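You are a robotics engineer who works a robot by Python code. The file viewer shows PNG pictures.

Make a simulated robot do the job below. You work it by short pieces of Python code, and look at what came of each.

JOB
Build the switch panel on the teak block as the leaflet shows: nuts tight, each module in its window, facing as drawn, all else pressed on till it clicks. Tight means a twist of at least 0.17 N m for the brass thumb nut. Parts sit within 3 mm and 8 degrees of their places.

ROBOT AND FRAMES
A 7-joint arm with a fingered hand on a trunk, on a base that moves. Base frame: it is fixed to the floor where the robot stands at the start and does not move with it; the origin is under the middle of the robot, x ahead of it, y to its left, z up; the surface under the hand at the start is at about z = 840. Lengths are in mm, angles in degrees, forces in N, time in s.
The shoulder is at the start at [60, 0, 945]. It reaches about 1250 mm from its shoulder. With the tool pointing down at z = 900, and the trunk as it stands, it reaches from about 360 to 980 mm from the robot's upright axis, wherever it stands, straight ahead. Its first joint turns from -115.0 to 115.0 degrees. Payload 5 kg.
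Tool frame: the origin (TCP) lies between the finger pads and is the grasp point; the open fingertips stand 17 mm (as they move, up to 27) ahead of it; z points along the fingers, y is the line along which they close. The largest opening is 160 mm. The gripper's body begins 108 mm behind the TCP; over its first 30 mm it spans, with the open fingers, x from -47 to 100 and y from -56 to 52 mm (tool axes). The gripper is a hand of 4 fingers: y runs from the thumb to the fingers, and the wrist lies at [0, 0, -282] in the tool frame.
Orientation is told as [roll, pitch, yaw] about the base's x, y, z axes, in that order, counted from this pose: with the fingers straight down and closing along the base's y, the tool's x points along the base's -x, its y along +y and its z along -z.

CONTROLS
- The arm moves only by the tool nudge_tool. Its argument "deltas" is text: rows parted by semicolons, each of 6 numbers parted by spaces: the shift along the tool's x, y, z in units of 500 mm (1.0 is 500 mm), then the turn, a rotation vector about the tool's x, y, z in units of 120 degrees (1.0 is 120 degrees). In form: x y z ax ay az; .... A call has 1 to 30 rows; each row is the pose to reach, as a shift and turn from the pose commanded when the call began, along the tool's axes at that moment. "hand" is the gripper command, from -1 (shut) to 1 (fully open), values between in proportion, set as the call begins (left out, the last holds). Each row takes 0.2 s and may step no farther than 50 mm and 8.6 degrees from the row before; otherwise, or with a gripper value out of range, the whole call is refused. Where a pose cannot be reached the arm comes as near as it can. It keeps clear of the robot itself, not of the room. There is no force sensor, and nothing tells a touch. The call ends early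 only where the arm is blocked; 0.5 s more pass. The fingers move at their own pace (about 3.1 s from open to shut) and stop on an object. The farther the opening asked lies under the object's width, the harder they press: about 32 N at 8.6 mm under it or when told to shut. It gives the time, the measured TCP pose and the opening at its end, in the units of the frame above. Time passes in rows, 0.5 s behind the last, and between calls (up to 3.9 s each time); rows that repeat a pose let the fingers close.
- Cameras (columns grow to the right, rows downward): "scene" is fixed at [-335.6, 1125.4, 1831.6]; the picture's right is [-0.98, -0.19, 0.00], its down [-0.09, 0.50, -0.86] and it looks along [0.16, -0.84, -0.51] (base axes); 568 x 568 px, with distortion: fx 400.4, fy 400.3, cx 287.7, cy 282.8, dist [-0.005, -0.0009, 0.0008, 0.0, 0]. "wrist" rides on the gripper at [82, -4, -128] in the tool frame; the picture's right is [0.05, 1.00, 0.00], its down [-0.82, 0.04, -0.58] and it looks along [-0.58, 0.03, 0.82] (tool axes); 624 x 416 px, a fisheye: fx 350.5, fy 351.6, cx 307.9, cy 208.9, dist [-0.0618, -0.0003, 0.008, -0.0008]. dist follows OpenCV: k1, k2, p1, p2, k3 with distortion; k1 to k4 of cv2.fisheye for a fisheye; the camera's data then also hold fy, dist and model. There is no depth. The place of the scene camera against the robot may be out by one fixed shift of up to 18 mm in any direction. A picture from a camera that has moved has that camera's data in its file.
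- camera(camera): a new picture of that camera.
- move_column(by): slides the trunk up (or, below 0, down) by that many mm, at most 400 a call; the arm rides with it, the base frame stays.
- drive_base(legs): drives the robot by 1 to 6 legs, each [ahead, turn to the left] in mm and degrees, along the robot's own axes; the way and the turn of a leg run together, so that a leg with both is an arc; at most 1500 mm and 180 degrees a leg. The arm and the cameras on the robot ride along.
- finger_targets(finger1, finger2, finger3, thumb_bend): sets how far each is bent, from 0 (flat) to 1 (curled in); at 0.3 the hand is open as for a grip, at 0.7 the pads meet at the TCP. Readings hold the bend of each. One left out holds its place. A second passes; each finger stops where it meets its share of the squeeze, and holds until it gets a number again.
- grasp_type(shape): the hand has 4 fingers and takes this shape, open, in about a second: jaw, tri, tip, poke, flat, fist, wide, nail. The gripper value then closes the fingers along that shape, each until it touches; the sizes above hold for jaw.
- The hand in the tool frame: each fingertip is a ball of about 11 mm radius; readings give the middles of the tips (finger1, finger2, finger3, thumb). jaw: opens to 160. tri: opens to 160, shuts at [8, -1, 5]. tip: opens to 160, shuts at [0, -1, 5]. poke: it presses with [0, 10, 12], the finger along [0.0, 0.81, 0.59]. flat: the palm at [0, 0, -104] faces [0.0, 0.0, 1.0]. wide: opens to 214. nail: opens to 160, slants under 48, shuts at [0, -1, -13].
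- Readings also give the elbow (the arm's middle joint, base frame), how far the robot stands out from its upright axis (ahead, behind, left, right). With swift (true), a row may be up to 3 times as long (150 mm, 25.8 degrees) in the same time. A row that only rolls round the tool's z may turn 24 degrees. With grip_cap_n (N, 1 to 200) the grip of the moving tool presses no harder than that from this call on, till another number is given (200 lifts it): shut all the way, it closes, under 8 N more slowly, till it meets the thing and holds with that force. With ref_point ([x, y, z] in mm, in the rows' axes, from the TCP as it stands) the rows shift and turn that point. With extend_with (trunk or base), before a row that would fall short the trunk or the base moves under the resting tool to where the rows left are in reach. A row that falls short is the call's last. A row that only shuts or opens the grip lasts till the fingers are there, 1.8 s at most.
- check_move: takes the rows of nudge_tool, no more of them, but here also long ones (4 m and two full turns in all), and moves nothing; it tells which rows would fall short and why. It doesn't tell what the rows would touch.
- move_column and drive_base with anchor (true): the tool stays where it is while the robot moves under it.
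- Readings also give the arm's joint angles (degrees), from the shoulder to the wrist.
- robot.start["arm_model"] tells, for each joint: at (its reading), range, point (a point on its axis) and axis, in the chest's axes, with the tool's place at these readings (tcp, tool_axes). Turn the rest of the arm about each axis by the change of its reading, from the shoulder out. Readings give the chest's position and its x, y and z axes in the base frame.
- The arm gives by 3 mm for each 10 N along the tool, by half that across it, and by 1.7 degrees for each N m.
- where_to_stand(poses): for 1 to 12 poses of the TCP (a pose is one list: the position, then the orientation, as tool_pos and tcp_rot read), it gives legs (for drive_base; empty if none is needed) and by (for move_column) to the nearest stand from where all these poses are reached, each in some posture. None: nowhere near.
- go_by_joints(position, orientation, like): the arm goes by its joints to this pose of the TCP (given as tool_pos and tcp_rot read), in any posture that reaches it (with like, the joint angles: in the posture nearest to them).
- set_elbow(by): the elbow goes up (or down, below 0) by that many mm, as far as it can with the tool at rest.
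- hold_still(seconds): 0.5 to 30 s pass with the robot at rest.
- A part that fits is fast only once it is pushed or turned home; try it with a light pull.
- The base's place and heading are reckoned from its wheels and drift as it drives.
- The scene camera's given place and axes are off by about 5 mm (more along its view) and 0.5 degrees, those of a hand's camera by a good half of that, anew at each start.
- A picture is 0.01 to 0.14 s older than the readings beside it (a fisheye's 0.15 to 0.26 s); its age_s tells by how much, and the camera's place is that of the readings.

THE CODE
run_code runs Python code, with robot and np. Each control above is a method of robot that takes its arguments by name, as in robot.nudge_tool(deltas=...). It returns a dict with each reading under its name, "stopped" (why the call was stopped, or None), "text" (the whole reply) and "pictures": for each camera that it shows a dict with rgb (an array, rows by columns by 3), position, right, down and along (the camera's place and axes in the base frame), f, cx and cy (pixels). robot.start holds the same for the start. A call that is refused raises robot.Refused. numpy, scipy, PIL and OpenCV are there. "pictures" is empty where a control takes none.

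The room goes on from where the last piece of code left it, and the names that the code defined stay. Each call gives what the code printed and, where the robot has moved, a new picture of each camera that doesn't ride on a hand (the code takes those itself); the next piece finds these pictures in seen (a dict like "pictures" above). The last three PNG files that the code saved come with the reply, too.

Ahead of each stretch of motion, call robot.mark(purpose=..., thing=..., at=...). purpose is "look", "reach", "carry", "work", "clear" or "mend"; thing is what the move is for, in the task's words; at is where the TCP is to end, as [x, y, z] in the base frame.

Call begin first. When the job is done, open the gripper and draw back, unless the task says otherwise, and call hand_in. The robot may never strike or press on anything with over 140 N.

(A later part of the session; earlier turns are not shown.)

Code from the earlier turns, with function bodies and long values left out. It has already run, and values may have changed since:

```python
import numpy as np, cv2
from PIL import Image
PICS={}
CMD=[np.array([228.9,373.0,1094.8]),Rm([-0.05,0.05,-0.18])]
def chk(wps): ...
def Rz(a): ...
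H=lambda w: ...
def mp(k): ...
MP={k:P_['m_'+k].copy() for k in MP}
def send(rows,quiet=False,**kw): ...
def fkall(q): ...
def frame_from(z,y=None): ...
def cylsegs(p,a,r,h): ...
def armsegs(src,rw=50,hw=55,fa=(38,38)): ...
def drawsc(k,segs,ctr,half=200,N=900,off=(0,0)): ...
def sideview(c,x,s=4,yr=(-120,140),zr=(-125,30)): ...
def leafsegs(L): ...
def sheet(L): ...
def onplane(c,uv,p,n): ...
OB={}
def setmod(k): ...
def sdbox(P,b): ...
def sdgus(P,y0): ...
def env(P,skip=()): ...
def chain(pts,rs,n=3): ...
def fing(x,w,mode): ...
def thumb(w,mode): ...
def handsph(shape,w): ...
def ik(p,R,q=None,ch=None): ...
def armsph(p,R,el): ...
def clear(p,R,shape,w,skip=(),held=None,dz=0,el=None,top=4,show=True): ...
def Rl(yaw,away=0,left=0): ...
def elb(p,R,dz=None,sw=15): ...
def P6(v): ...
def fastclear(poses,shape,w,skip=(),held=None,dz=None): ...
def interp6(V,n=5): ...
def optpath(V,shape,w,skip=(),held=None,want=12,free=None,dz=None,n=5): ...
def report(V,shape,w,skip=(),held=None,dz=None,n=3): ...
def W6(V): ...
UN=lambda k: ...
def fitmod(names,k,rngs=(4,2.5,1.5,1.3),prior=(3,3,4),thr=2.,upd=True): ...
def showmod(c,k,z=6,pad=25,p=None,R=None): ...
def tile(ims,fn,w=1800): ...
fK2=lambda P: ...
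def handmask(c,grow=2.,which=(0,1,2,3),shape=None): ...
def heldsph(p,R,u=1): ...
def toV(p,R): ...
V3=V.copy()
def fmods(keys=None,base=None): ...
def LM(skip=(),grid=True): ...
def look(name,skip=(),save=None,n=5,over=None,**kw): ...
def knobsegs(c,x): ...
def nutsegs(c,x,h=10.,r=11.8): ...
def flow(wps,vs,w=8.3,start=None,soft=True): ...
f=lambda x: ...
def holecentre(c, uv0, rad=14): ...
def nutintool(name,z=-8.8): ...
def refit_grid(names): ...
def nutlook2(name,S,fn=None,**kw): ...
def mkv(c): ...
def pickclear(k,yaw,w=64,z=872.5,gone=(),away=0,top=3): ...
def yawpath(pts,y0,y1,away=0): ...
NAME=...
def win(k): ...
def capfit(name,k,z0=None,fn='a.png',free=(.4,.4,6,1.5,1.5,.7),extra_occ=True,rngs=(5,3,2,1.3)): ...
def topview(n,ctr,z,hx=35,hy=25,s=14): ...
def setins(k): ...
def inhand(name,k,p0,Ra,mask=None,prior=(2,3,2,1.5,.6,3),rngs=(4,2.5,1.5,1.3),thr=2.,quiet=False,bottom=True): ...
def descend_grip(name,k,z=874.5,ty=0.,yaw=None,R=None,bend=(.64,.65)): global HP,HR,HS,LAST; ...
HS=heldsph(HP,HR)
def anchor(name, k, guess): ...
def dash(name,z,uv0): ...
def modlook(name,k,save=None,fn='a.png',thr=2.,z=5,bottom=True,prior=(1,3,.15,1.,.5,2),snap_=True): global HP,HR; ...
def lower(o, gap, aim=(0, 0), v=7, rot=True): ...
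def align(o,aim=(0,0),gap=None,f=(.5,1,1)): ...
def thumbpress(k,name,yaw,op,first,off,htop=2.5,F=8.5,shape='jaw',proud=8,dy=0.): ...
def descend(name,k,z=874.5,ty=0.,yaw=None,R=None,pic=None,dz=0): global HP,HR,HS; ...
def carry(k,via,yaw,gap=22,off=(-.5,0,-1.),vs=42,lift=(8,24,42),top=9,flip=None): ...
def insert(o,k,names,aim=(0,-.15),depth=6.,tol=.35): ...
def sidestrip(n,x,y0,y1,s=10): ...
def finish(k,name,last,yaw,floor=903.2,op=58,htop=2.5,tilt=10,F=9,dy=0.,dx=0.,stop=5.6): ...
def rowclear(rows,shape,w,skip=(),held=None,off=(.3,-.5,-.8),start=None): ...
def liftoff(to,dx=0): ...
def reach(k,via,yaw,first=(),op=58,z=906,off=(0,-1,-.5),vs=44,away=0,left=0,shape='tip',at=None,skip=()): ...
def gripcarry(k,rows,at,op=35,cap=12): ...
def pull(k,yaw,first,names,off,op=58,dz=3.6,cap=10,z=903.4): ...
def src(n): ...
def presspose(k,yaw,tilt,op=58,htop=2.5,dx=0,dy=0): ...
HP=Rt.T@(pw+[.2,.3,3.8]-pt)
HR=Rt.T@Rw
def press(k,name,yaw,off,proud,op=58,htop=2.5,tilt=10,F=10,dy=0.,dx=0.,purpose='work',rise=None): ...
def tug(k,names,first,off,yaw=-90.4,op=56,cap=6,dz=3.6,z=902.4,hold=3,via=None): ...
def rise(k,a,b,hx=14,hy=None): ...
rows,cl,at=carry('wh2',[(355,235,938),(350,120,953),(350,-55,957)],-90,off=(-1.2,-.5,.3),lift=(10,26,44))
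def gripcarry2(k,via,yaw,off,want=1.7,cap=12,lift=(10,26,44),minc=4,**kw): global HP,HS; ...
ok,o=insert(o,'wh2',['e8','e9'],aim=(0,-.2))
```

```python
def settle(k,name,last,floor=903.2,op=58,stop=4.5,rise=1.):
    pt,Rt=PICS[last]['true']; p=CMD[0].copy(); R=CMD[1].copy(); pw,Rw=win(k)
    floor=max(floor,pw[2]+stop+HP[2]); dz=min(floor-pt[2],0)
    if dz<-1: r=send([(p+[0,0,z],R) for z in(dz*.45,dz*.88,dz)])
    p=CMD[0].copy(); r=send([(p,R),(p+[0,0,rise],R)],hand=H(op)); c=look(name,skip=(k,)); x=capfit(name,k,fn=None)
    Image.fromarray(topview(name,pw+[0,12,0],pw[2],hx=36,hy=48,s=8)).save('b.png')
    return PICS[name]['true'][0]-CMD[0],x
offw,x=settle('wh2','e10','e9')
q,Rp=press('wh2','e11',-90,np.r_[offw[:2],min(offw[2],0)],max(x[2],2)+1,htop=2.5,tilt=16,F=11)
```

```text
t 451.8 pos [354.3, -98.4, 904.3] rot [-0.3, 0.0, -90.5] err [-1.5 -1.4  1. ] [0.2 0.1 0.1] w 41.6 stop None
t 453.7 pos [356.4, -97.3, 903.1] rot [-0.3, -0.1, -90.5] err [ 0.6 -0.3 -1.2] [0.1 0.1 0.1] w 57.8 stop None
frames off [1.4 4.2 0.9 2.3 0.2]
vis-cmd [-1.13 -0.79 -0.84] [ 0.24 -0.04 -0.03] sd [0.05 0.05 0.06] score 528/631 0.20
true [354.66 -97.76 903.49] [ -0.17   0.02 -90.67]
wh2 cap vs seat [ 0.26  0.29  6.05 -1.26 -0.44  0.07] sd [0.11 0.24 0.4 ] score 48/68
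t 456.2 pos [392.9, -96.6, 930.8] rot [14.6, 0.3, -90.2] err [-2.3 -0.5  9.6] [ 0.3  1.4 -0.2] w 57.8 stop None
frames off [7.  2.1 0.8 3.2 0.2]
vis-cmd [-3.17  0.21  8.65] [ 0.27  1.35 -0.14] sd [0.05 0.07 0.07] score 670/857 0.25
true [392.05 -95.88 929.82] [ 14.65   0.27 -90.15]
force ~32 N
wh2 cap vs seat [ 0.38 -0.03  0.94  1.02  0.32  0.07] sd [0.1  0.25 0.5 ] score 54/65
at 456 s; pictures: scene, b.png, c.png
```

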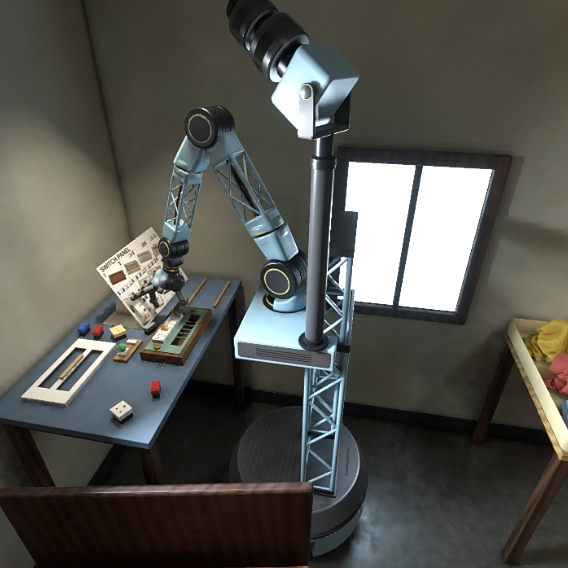

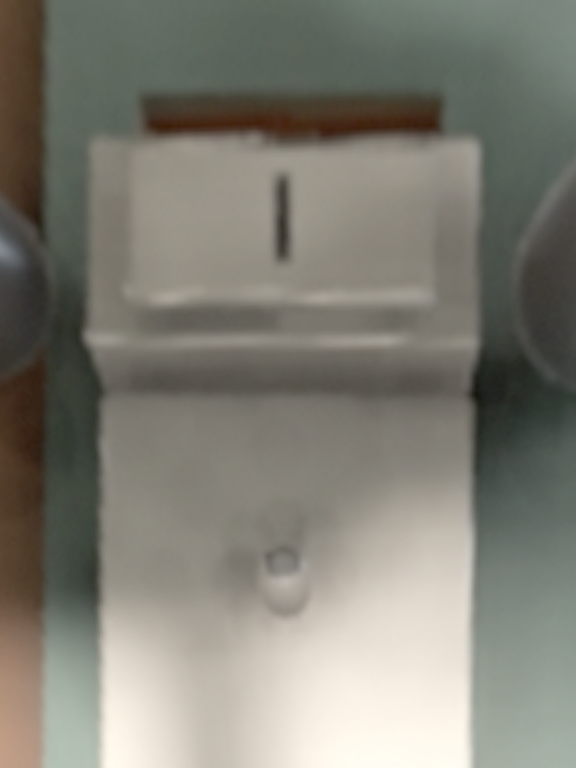

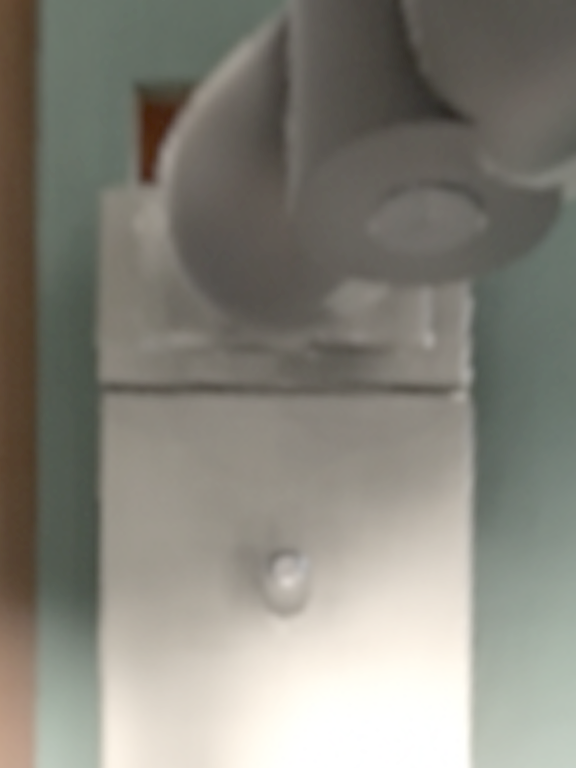

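```python
for aw in(0,2,3,4,6):
    for lf in(0,3):
        R=Rl(0,aw,lf); clear([701.9,17.3,875],R,'tip',58,skip=('table','blue'),el=elb([701.9,17.3,875],R),top=4)
for aw in(0,3):
    R=Rl(0,aw,0); clear([701.9,17.3,906],R,'tip',58,skip=('table','blue'),el=elb([701.9,17.3,906],R),top=4)
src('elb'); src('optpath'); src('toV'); print(V3)
```

```text
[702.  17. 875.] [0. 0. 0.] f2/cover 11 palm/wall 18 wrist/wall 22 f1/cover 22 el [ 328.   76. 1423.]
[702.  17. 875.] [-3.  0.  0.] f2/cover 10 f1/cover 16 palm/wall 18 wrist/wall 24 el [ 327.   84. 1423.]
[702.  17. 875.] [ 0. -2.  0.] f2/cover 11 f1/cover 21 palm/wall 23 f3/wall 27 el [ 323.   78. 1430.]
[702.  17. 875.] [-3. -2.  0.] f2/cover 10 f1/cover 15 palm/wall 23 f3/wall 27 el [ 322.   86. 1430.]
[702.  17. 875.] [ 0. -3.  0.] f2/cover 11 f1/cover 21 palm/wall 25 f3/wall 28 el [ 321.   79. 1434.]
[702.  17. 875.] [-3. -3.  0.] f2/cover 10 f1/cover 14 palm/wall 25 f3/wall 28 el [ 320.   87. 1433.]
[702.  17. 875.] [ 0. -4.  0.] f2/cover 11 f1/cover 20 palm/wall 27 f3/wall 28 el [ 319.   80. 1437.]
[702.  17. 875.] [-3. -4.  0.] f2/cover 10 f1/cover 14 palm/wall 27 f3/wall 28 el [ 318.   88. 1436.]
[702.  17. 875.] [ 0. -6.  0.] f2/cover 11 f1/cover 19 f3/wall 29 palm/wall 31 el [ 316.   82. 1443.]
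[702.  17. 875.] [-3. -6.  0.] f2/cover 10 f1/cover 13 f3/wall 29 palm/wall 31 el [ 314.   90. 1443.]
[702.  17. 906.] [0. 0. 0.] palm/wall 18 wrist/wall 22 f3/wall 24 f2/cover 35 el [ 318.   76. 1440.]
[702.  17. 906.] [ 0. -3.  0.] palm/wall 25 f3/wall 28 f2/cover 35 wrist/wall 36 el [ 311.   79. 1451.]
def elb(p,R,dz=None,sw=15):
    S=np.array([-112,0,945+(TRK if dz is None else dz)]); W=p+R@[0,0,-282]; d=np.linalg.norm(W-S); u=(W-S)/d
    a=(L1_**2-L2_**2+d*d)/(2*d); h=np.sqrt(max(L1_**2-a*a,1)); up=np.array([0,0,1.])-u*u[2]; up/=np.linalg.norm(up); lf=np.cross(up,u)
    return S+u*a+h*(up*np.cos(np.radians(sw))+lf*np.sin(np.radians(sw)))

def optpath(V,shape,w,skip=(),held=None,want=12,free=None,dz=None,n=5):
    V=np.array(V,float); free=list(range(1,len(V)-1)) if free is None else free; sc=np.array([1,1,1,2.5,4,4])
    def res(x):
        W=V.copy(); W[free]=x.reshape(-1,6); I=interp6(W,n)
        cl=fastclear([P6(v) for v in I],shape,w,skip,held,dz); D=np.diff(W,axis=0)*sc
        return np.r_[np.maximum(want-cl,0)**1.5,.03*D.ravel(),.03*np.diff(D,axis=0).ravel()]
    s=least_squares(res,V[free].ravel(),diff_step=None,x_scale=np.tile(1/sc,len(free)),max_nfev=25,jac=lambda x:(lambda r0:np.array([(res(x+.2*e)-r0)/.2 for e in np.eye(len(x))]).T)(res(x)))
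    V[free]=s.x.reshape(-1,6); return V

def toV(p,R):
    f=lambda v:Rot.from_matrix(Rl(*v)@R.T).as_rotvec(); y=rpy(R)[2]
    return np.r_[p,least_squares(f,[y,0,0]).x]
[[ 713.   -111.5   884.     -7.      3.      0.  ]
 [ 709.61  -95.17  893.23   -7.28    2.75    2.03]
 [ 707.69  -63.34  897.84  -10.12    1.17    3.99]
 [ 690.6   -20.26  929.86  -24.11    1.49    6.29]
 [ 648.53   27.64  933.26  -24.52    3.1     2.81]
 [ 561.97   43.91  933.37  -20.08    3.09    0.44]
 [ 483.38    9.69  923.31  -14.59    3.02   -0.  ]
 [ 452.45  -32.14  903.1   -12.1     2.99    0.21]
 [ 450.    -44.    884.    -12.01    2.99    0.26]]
at 456 s; pictures: none, as the robot has not moved
```

```python
def reach2(k,V,first=(),op=58,off=(0,-.5,-.5),vs=44,at=None,shape='tip',skip=(),go_=True,minc=6,thing=None):
    rows=list(first); st=rows[-1] if rows else (CMD[0],CMD[1])
    rows+=flow([(P6(v)[0]-np.array(off),P6(v)[1]) for v in V],vs,w=8.4,start=st); cl=rowclear(rows[len(first):],shape,op,start=st,skip=skip,off=off)
    if not go_: return rows
    assert cl>minc
    robot.mark(purpose='reach',thing=thing or NAME[k],at=at or [round(float(MP[k][0])),round(float(MP[k][1])),874])
    return send(rows,hand=H(op))
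p=CMD[0].copy(); R=CMD[1].copy()
first=[(p+[0,0,7],R),(p+[0,0,17],R),(p+[-2,12,26],R)]
V=[(400,-10,950,-72,0,0),(470,45,950,-45,0,0),(570,62,942,-22,1,0),(665,42,926,-6,2,0),(701.9,17.3,906,0,2,0)]
rows=reach2('blue',V,first,go_=False); print(chk(rows) if True else '')
```

```text
rows 15 least clearance 13.0 ('th', 'shaft') at [395. -65. 948.]
every row is in reach
fingertips at the last pose, as now bent (base frame): [[671.0, 142.0, 920.0], [702.0, 57.0, 900.0], [731.0, 141.0, 922.0], [701.0, -22.0, 903.0]]
None
at 456 s; pictures: scene
```

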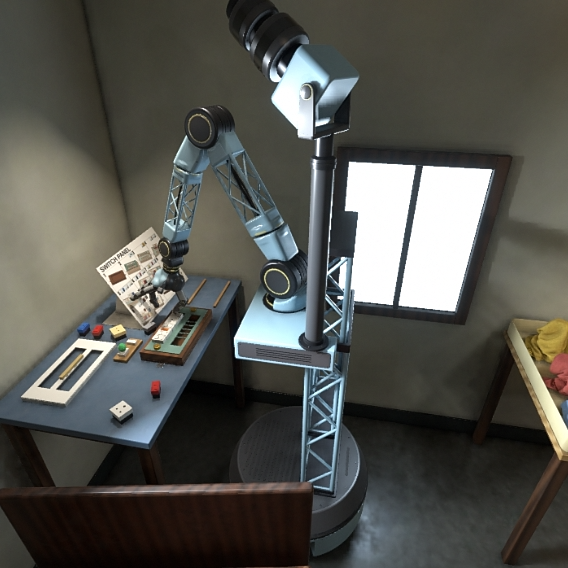

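```python
r=reach2('blue',V,first,off=(1,-1,-.5))
c=look('f1',skip=('blue',),save='a.png'); fitmod(['f1'],'blue')
```

```text
rows 15 least clearance 13.1 ('th', 'shaft') at [396. -65. 948.]
t 460.3 pos [699.0, 17.7, 907.5] rot [0.1, -1.9, -0.3] err [-1.9 -0.6  1. ] [ 0.1  0.1 -0.3] w 58.8 stop None
vis-cmd [ 0.86 -1.51  0.54] [ 0.12  0.06 -0.26] sd [0.11 0.12 0.19] score 194/243 0.24
true [701.76  16.79 907.04] [ 0.12 -1.94 -0.26]
n,med|r| [(138, 0.25)]
blue [701.5   17.48 -87.43] [0.04 0.05 0.17]
at 460 s; pictures: scene, a.png
```

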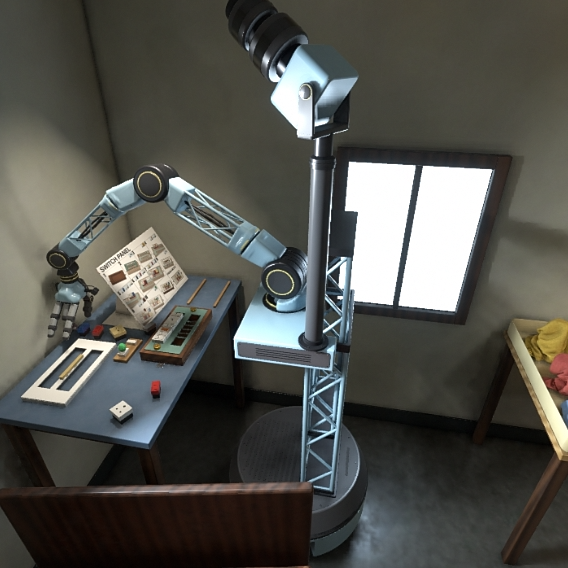

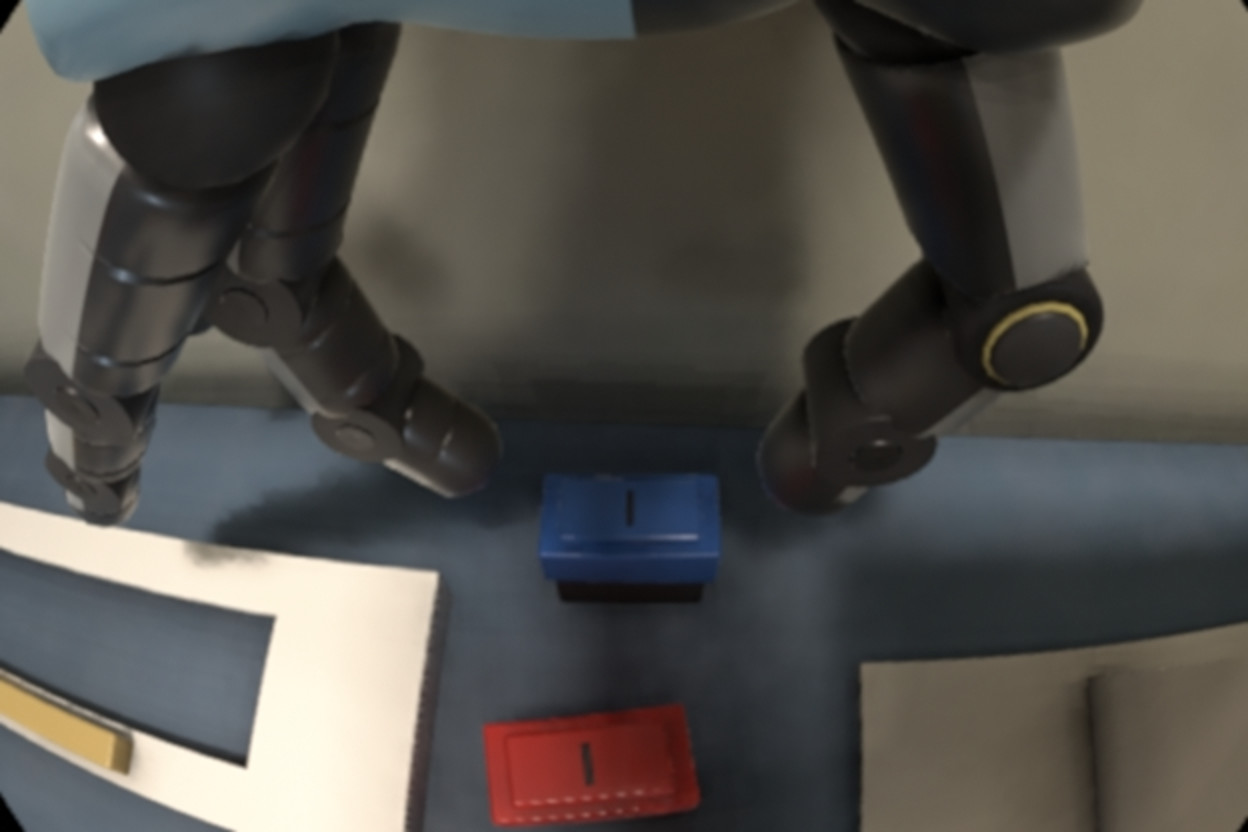

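```python
r=descend('f1','blue',z=875.,pic='f2',R=Rl(2.7,1.5,0))
viaB=[(660,45,932),(565,66,944),(465,50,952),(385,-5,955),(345,-75,957)]
rows,cl,at=carry('blue',viaB,-90,off=(-1.2,-1,.3),lift=(10,26,44)); print(at)
for p_,R_ in rows[2:]: clear(p_,R_,'tipc',44,skip=('table','blue'),held=HS,el=elb(p_,R_),top=2)
```

```text
t 461.5 pos [699.8, 17.7, 874.5] rot [0.0, -1.3, 2.4] err [-0.8 -1.3  0. ] [ 0.1  0.2 -0.3] w 58.8 stop None
frames off [2.8 7.2 1.  0.2 2.9]
vis-cmd [ 1.35 -1.46  2.17] [ 0.15  0.04 -0.26] sd [0.07 0.07 0.14] score 231/304 0.29
true [701.99  17.52 876.62] [ 0.08 -1.47  2.43]
n,med|r| [(130, 0.3)]
blue [701.55  17.33 -87.69] [0.04 0.04 0.15]
in tool before closing [ 0.52 -0.18  2.94]
rows 16 least clearance 5.4 ('held', 'i_wh2') at [ 357. -122.  941.]
[357, -122, 905]
[701.  19. 918.] [-0. -1.  3.] palm/wall 21 f3/wall 30 el [ 310.   78. 1453.]
[685.  29. 924.] [-0. -2. -1.] held/redB 26 palm/leaf 36 el [ 300.   87. 1467.]
[651.  47. 933.] [-0. -2. -9.] held/redB 19 th/redB 38 el [ 278.  102. 1493.]
[613.  55. 938.] [ -0.  -2. -17.] held/redB 25 th/leaf 33 el [ 255.  112. 1517.]
[575.  64. 943.] [ -0.  -2. -24.] held/yel 31 th/leaf 40 el [ 232.  122. 1538.]
[536.  61. 946.] [ -0.  -2. -32.] held/yel 35 held/lamp 52 el [ 210.  126. 1558.]
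[497.  55. 949.] [  0.  -2. -40.] held/lamp 33 f2/lamp 44 el [ 189.  127. 1575.]
[460.  46. 952.] [  0.  -2. -47.] f1/lamp 40 held/lamp 40 el [ 169.  126. 1590.]
[427.  24. 953.] [  0.  -2. -55.] held/i_wh4 33 held/i_org 33 el [ 155.  118. 1602.]
[395.   2. 955.] [  0.  -2. -63.] held/i_org 17 held/i_wh1 17 el [ 142.  110. 1613.]
[371. -29. 956.] [  0.  -1. -70.] held/shaft 17 held/i_wh1 18 el [ 136.   96. 1620.]
[352. -63. 957.] [  0.  -1. -78.] held/shaft 10 held/i_dim 21 el [ 133.   80. 1625.]
[ 351. -100.  954.] [  0.  -1. -86.] held/i_wh2 16 held/i_dim 20 el [ 144.   59. 1621.]
[ 357. -122.  947.] [  0.  -1. -90.] held/i_wh2 11 held/block 27 el [ 157.   45. 1615.]
[ 357. -122.  942.] [  0.  -1. -90.] held/i_wh2 7 held/block 23 el [ 161.   44. 1613.]
[ 357. -122.  941.] [  0.  -1. -90.] held/i_wh2 6 held/block 22 el [ 162.   44. 1612.]
at 461 s; pictures: scene
```

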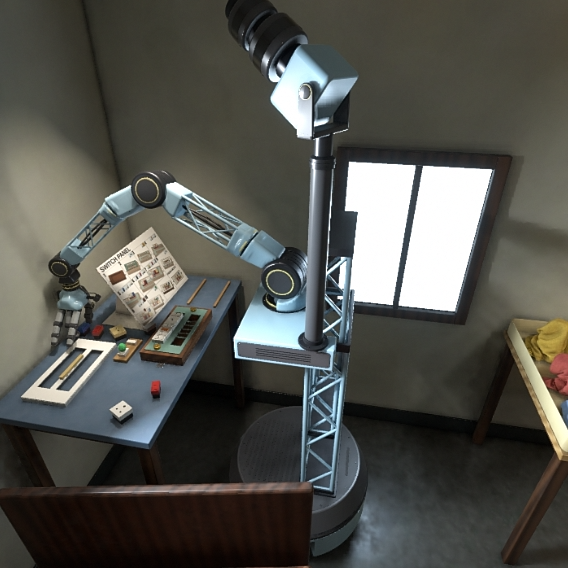

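```python
viaB[-1]=(345,-75,959)
r=gripcarry2('blue',viaB,-90,off=(-1.2,-1.2,.1),want=2.0)
o=modlook('f3','blue',save='b.png',prior=(1,3,.6,2.,.6,3),fn='a.png')
```

```text
rows 16 least clearance 5.5 ('held', 'i_wh2') at [ 357. -122.  940.]
t 467.0 pos [357.3, -123.9, 942.1] rot [0.2, -1.4, -90.5] err [ 0.8 -2.2  1.4] [ 0.1 -0.1 -0.3] w 41.0 stop None
[[29.6, 95.1, 4.3], [-0.4, 30.9, 6.5], [-29.9, 94.6, 4.1], [0.3, -33.0, 3.7]] [5.5, 26.0, -9.7, 130.3, 7.3, 23.7, -20.6]
frames off [0.8 0.9 1.  1.6 2.6 0.8]
in hand blue [-0.08  1.52 -0.08] moved [-0.59  1.7  -2.08  0.72  0.96  0.26] sd [0.14 0.06 0.19 0.26 0.24 0.23] score 119/148
vis-cmd [-1.31 -2.49  1.4 ] [ 0.05 -0.12 -0.26] sd [0.08 0.11 0.12] score 375/461 0.19
top-win [ 1.58 -1.84 44.77] bottom-win xy [ 1.23 -1.22] bottom over grid 25.4 angles [ 1.02  0.59 -0.53]
at 467 s; pictures: scene, b.png, a.png
```

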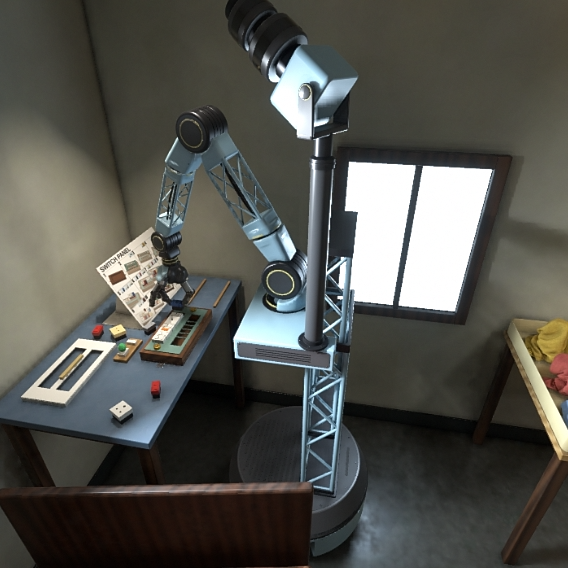

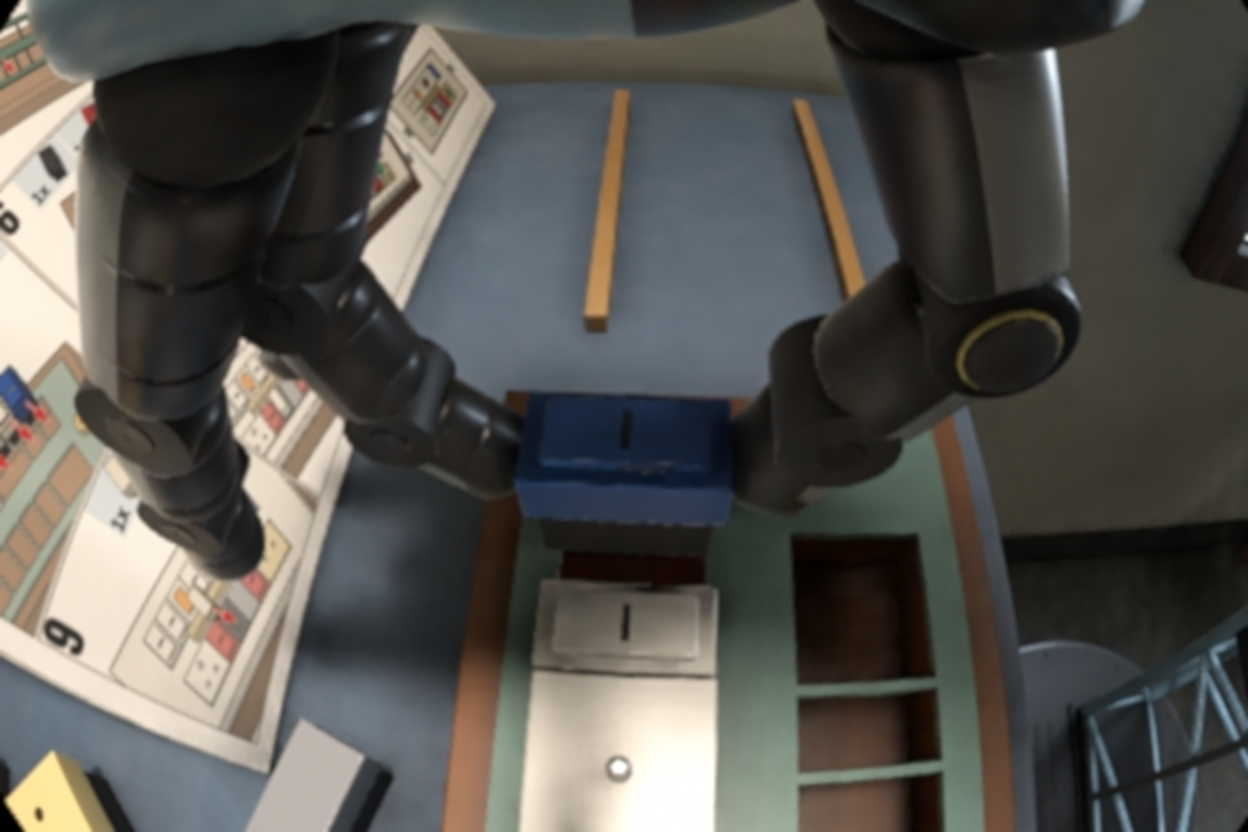

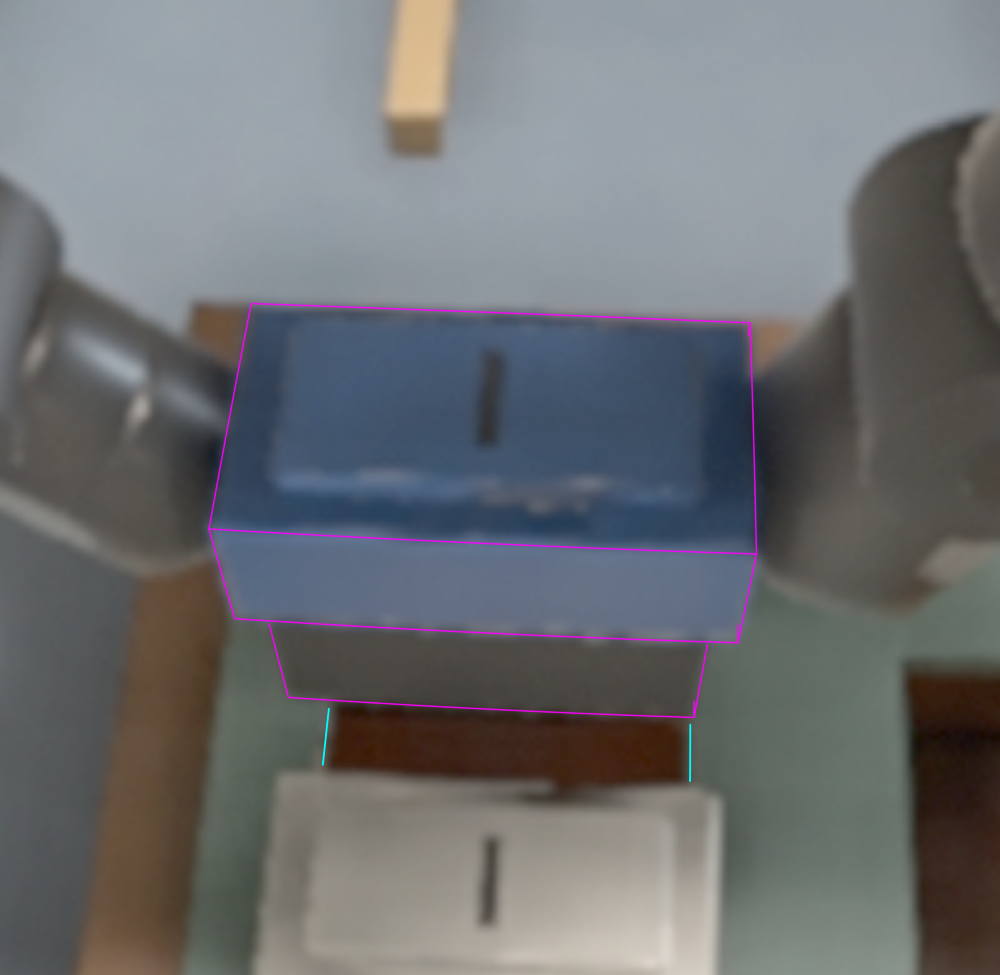

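```python
def insert(o,k,names,aim=(0,-.15),depth=6.,tol=.35,aim0=None):
    r=lower(o,2.8,aim=aim if aim0 is None else aim0)
    o=modlook(names[0],k,bottom=False,prior=(.5,1.5,.15,.5,.3,.7),fn='a.png')
    assert np.abs(o['e']).max()<3 and np.abs(o['ang']).max()<3
    p=CMD[0].copy(); R=Rz(-o['ang'][2]*.8)@CMD[1]; d=np.r_[np.array(aim)-o['e'],0]; g=o['gap']; hp=HP.copy(); z0=PICS[names[0]]['true'][0][2]
    zs=np.r_[-.3,np.linspace(-1.5,-g-depth+.5,4),-g-depth] if np.abs(d).max()>tol else np.r_[np.linspace(-1.5,-g-depth+.5,4),-g-depth]
    r=send([(p+d+[0,0,z],R) for z in zs])
    o2=modlook(names[1],k,bottom=False,prior=(.6,1.5,.7,1.,.5,1.),fn='b.png')
    moved=z0-PICS[names[1]]['true'][0][2]; ok=moved>g+depth-2.6 and np.abs(HP-hp).max()<1.8
    print('entered',ok,'hand went down %.1f of %.1f'%(moved,g+depth),'slip',HP-hp); return ok,o2
ok,o=insert(o,'blue',['f4','f5'],aim=(0,-.2),aim0=(0,-1.2))
```

```text
t 468.4 pos [355.9, -124.4, 916.3] rot [0.6, -1.8, -90.0] err [ 0.9 -3.  -1.8] [ 0.2 -0.1 -0.3] w 41.0 stop None
frames off [0.6 0.8 5.2 0.5 0.5 0.8]
in hand blue [-0.05  1.55 -0.18] moved [ 0.02  0.03 -0.1  -0.21 -0.04 -0.02] sd [0.1  0.06 0.13 0.38 0.3  0.26] score 74/93
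vis-cmd [-0.77 -2.05 -0.89] [ 0.12  0.11 -0.32] sd [0.07 0.08 0.08] score 398/487 0.23
top-win [ 0.67 -1.04 20.  ] bottom-win xy [ 0.55 -0.72] bottom over grid 0.6 angles [ 0.53  0.2  -0.04]
t 469.6 pos [353.4, -121.7, 911.3] rot [0.6, -1.8, -89.9] err [-1.1 -0.8 -0.2] [ 0.2 -0.1 -0.2] w 40.7 stop None
frames off [7.4 0.5 5.1 0.5 2.5 5.4]
in hand blue [ 0.5   1.44 -0.87] moved [ 0.56 -0.11 -0.69  0.22  0.03 -0.37] sd [0.16 0.06 0.21 0.5  0.48 0.34] score 69/93
vis-cmd [-1.33 -1.73  0.01] [ 0.16 -0.23 -0.31] sd [0.06 0.07 0.08] score 396/490 0.20
top-win [-0.56  0.37 14.96] bottom-win xy [-0.62  0.73] bottom over grid -4.4 angles [0.6  0.09 0.37]
entered True hand went down 5.7 of 6.6 slip [ 0.56 -0.11 -0.69]
at 470 s; pictures: scene, a.png, b.png
```

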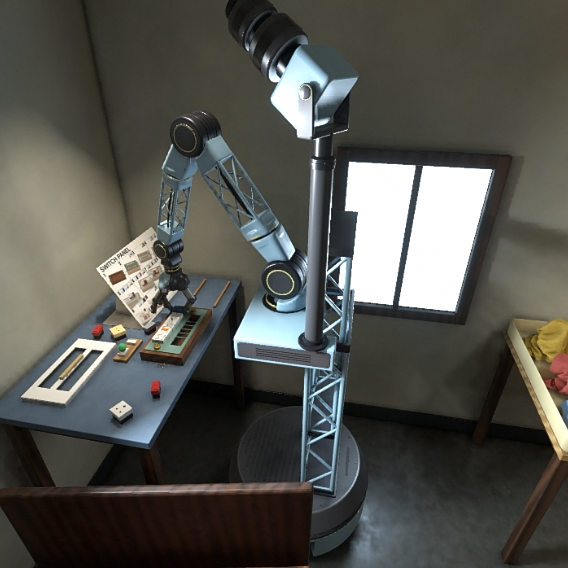

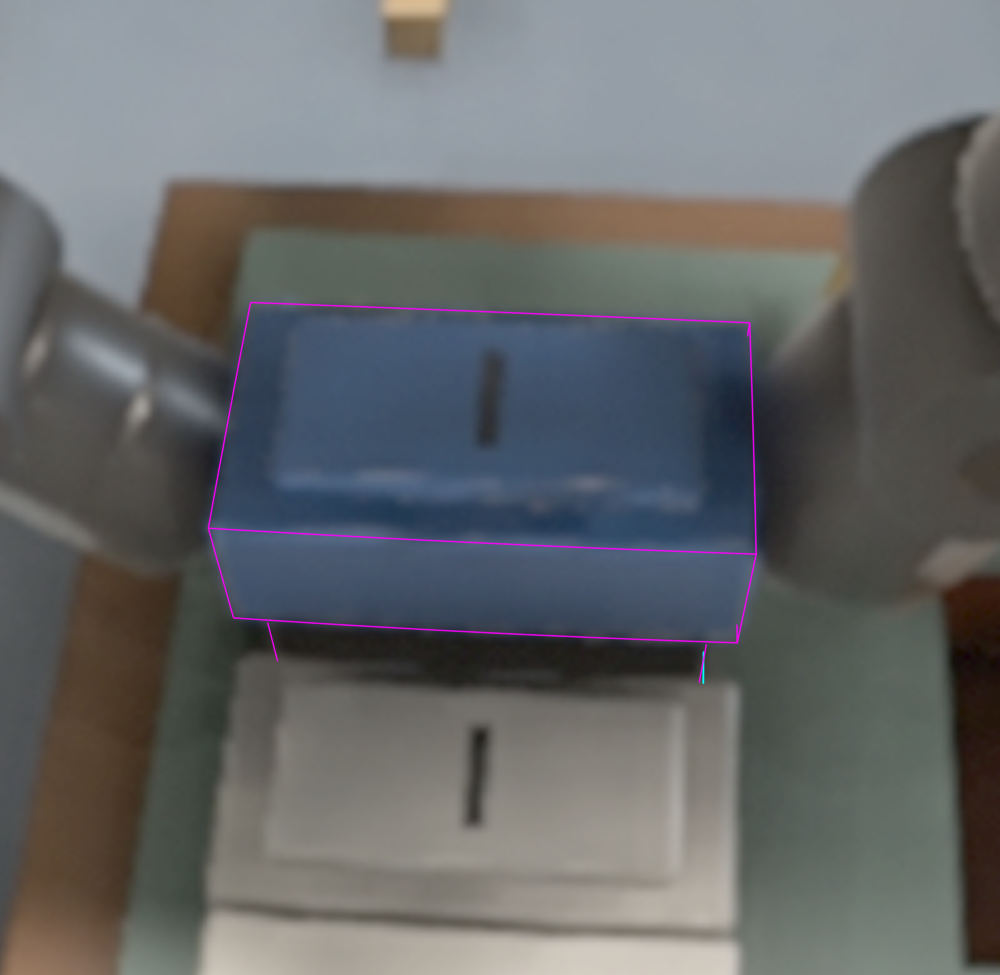

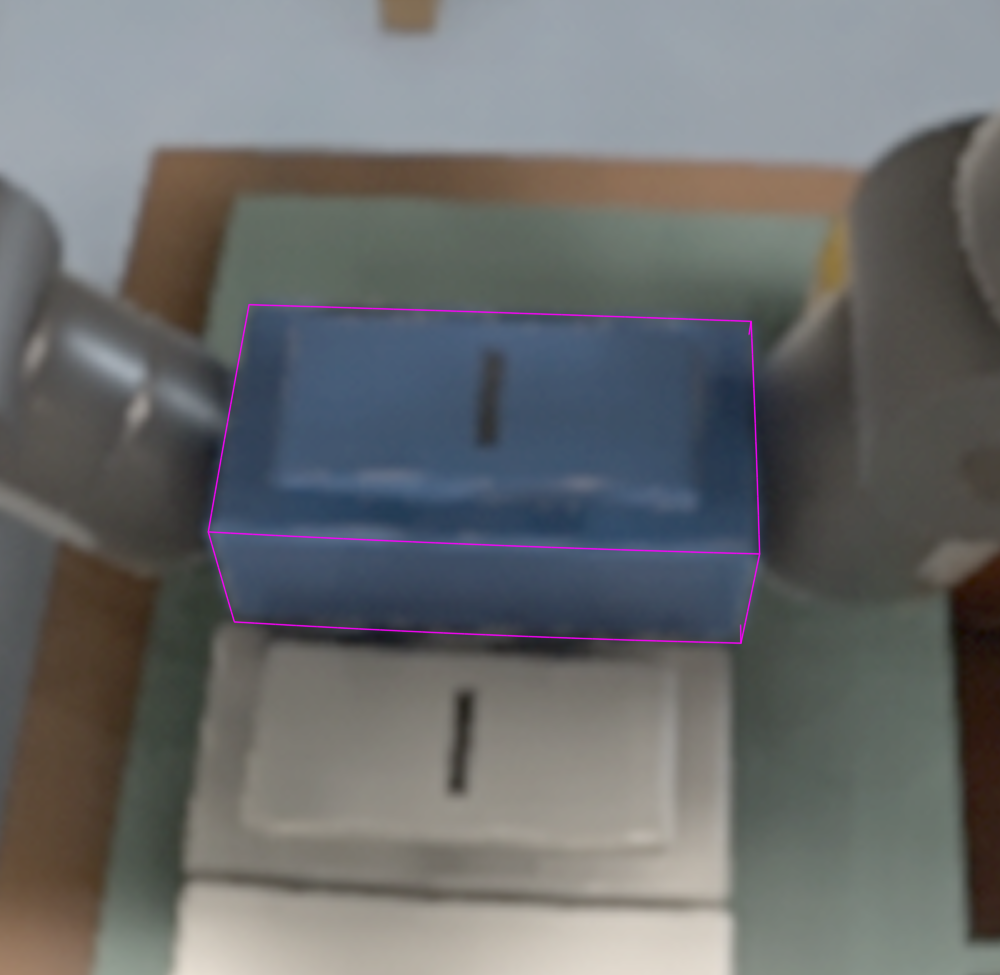

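```python
HP[2]=-.2
offw,x=settle('blue','f6','f5',stop=6.3)
assert x[2]<10.5 and np.abs(x[:2]).max()<2
q,Rp=press('blue','f7',-90,np.r_[offw[:2],min(offw[2],0)],max(x[2],2)+1,htop=2.5,tilt=16,F=11)
```

```text
t 470.4 pos [354.9, -122.4, 903.3] rot [0.7, -1.8, -89.9] err [ 0.4 -1.5 -0.2] [ 0.2 -0.2 -0.2] w 40.8 stop None
t 472.1 pos [354.8, -122.3, 903.3] rot [0.7, -1.8, -89.9] err [ 0.3 -1.4 -1.2] [ 0.2 -0.2 -0.2] w 59.1 stop None
frames off [1.3 2.3 3.8 0.1 5.1]
vis-cmd [-0.75 -1.52 -1.99] [ 0.17 -0.28 -0.28] sd [0.05 0.06 0.07] score 404/501 0.21
true [ 353.75 -122.44  902.54] [  0.78  -1.81 -89.97]
blue cap vs seat [-0.02  0.5   6.34 -2.4   0.32 -0.07] sd [0.09 0.25 0.36] score 72/90
t 474.6 pos [391.3, -123.4, 930.2] rot [14.5, 0.0, -90.3] err [-3.4 -2.4  7.9] [ 0.   1.5 -0.3] w 56.6 stop None
vis-cmd [-4.42 -2.22  7.81] [-0.12  1.39 -0.27] sd [0.06 0.08 0.09] score 452/570 0.23
true [ 390.26 -123.18  930.12] [ 14.61  -0.12 -90.26]
force ~33 N
blue cap vs seat [ 0.18  0.5  -0.51 -0.99 -0.22  0.07] sd [0.11 0.27 0.54] score 54/61
at 475 s; pictures: scene, b.png, c.png
```

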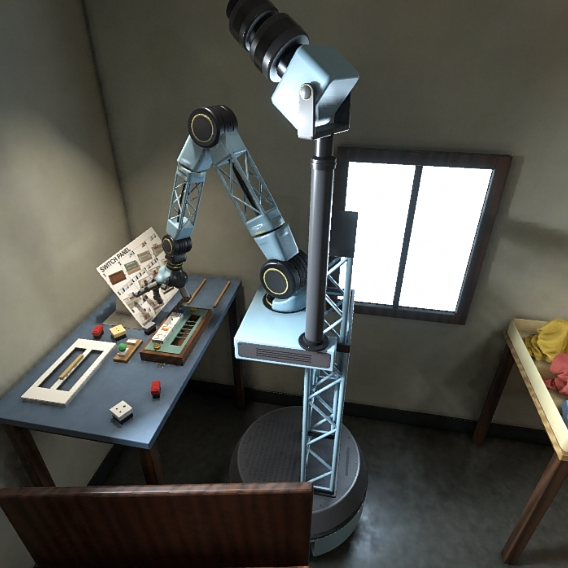

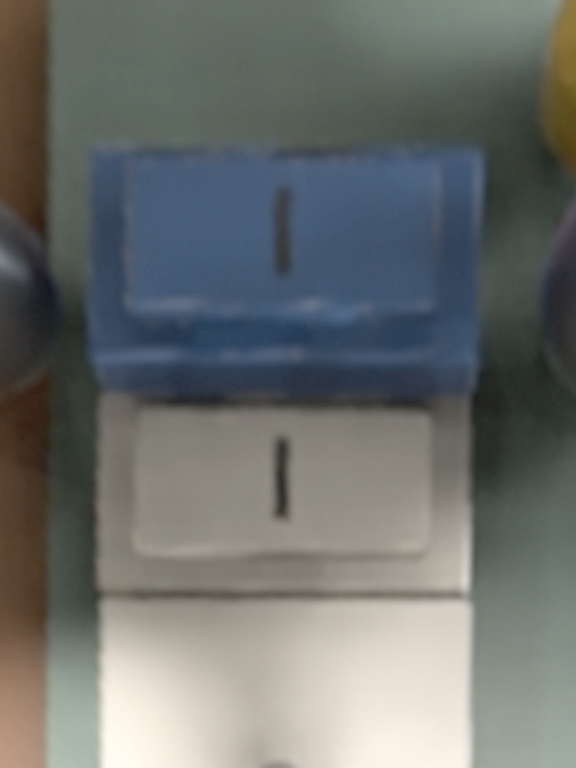

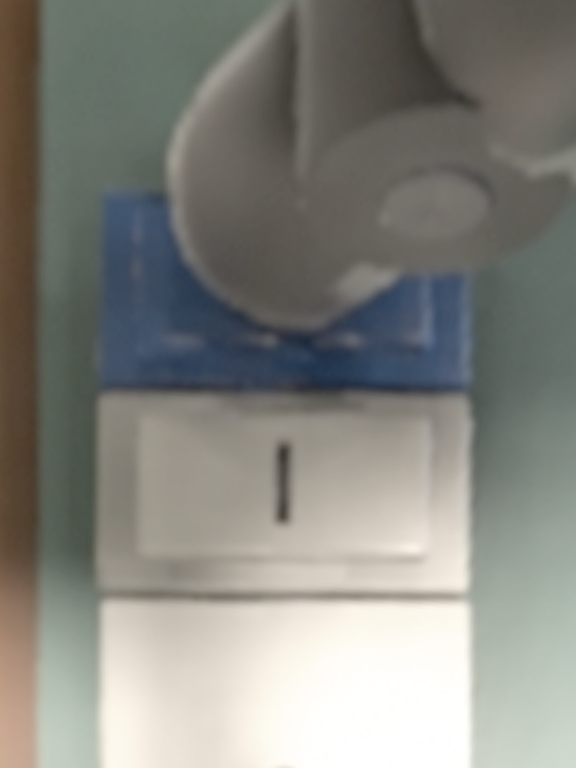

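```python
p=CMD[0].copy(); R=CMD[1].copy()
first=[(p+[0,0,7],R),(p+[0,0,15],R),(p+[-4,0,19],R)]
tug('blue',['f8','f9'],first,np.array([-1.2,-1.3,-.4]),via=925,z=902.6); rise('blue','f8','f9')
```

```text
t 477.2 pos [355.9, -123.4, 903.5] rot [0.0, 0.2, -90.5] err [-0.7 -2.2  0.5] [ 0.2 -0.  -0.1] w 56.3 stop None
frames off [2.  0.4 0.7 0.5 1.9]
vis-cmd [-1.4  -1.33 -0.74] [ 0.13 -0.09 -0.17] sd [0.06 0.06 0.07] score 413/512 0.20
true [ 355.25 -122.51  902.26] [  0.09   0.13 -90.57]
blue cap vs seat [ 0.55  0.53  0.03 -2.2   0.08 -0.1 ] sd [0.1  0.24 0.4 ] score 67/85
t 479.4 pos [355.2, -123.1, 904.5] rot [0.1, 0.3, -90.5] err [-1.4 -1.9 -2.1] [ 0.3 -0.1 -0.1] w 41.5 stop None
[[30.3, 96.0, 4.5], [0.2, 31.5, 5.8], [-30.0, 94.9, 4.7], [-0.4, -34.1, 3.7]]
frames off [0.5 2.5 0.7 0.4 5.5]
vis-cmd [-1.45 -1.32 -2.56] [ 0.17 -0.13 -0.15] sd [0.06 0.06 0.07] score 410/511 0.22
true [ 355.2  -122.5   904.04] [  0.12   0.17 -90.55]
blue cap vs seat [ 0.09  0.29 -0.29 -2.84 -0.22 -0.05] sd [0.23 0.36 0.62] score 47/57
hand rose 1.8 of 3.6; module rose -0.3
blue marking shift x 0.0 y 0.7 -> rise -1.1 (match 0.73)
at 479 s; pictures: scene, f9.png
```

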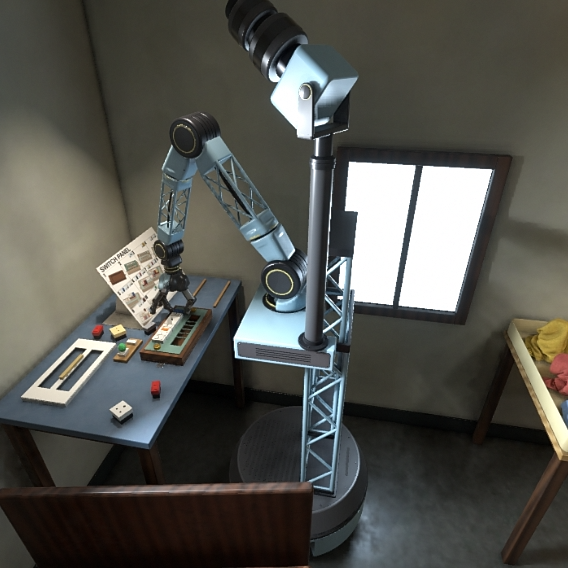

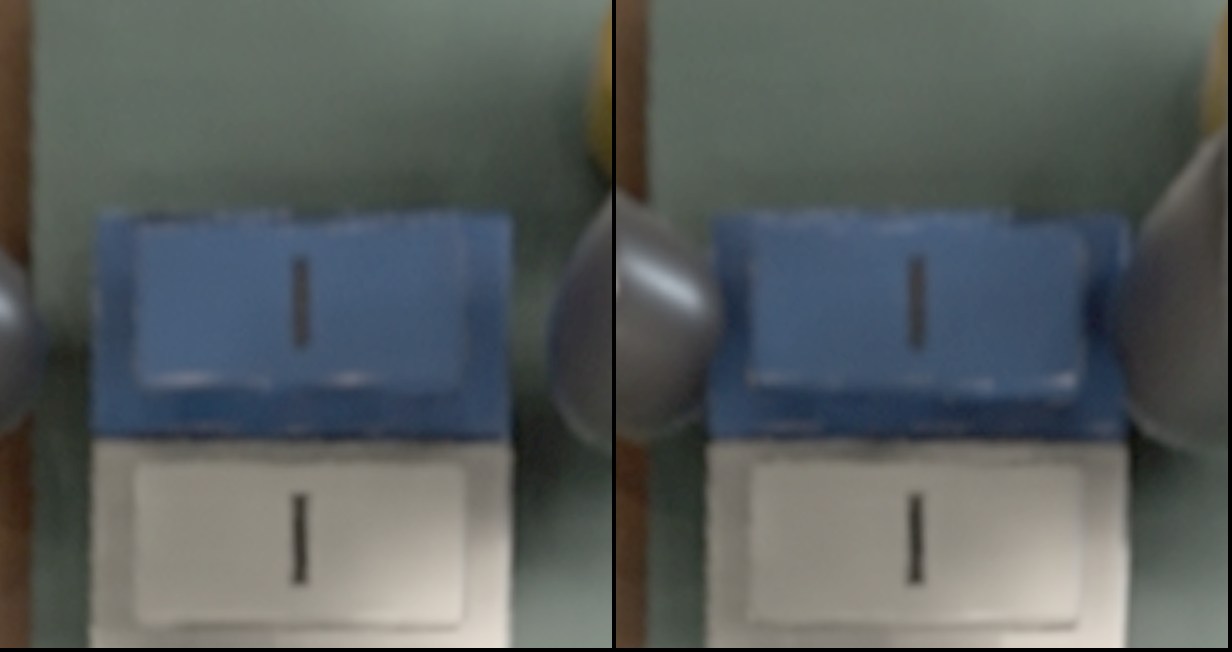

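```python
p=CMD[0].copy(); R=CMD[1].copy()
first=[(p-[0,0,2],R),(p-[0,0,3],R),(p-[0,0,3],R)]
tug('wh2',['f10','f11'],first,np.array([-1.2,-1.8,-1.3])); rise('wh2','f10','f11',hx=6,hy=7.5)
```

```text
t 481.2 pos [355.9, -96.2, 903.0] rot [0.1, 0.2, -90.5] err [-0.9 -1.1 -0.7] [ 0.2 -0.1 -0.1] w 55.0 stop None
vis-cmd [-1.91 -0.64  0.05] [ 0.11 -0.18 -0.15] sd [0.05 0.05 0.06] score 557/678 0.20
true [354.89 -95.72 903.75] [  0.18   0.11 -90.55]
wh2 cap vs seat [ 0.35  0.05  0.73  1.34 -0.58  0.23] sd [0.09 0.23 0.37] score 75/85
t 483.3 pos [356.5, -96.3, 904.6] rot [0.1, 0.3, -90.5] err [-1.  -0.  -2.7] [ 0.3 -0.1 -0.1] w 41.2 stop None
[[29.9, 97.3, 3.3], [-0.3, 30.3, 6.2], [-29.1, 100.1, 1.6], [-0.2, -35.3, 3.3]]
frames off [2.3 3.1 6.8 0.1 5.1]
vis-cmd [-1.31 -1.   -2.42] [ 0.17 -0.17 -0.16] sd [0.05 0.05 0.06] score 528/648 0.20
true [356.21 -97.25 904.88] [  0.17   0.17 -90.56]
wh2 cap vs seat [ 0.53 -0.1   0.56  0.96 -0.04  0.06] sd [0.19 0.35 0.6 ] score 50/62
hand rose 1.1 of 3.6; module rose -0.2
wh2 marking shift x 0.3 y -0.5 -> rise 0.8 (match 0.95)
at 483 s; pictures: scene, f11.png
```

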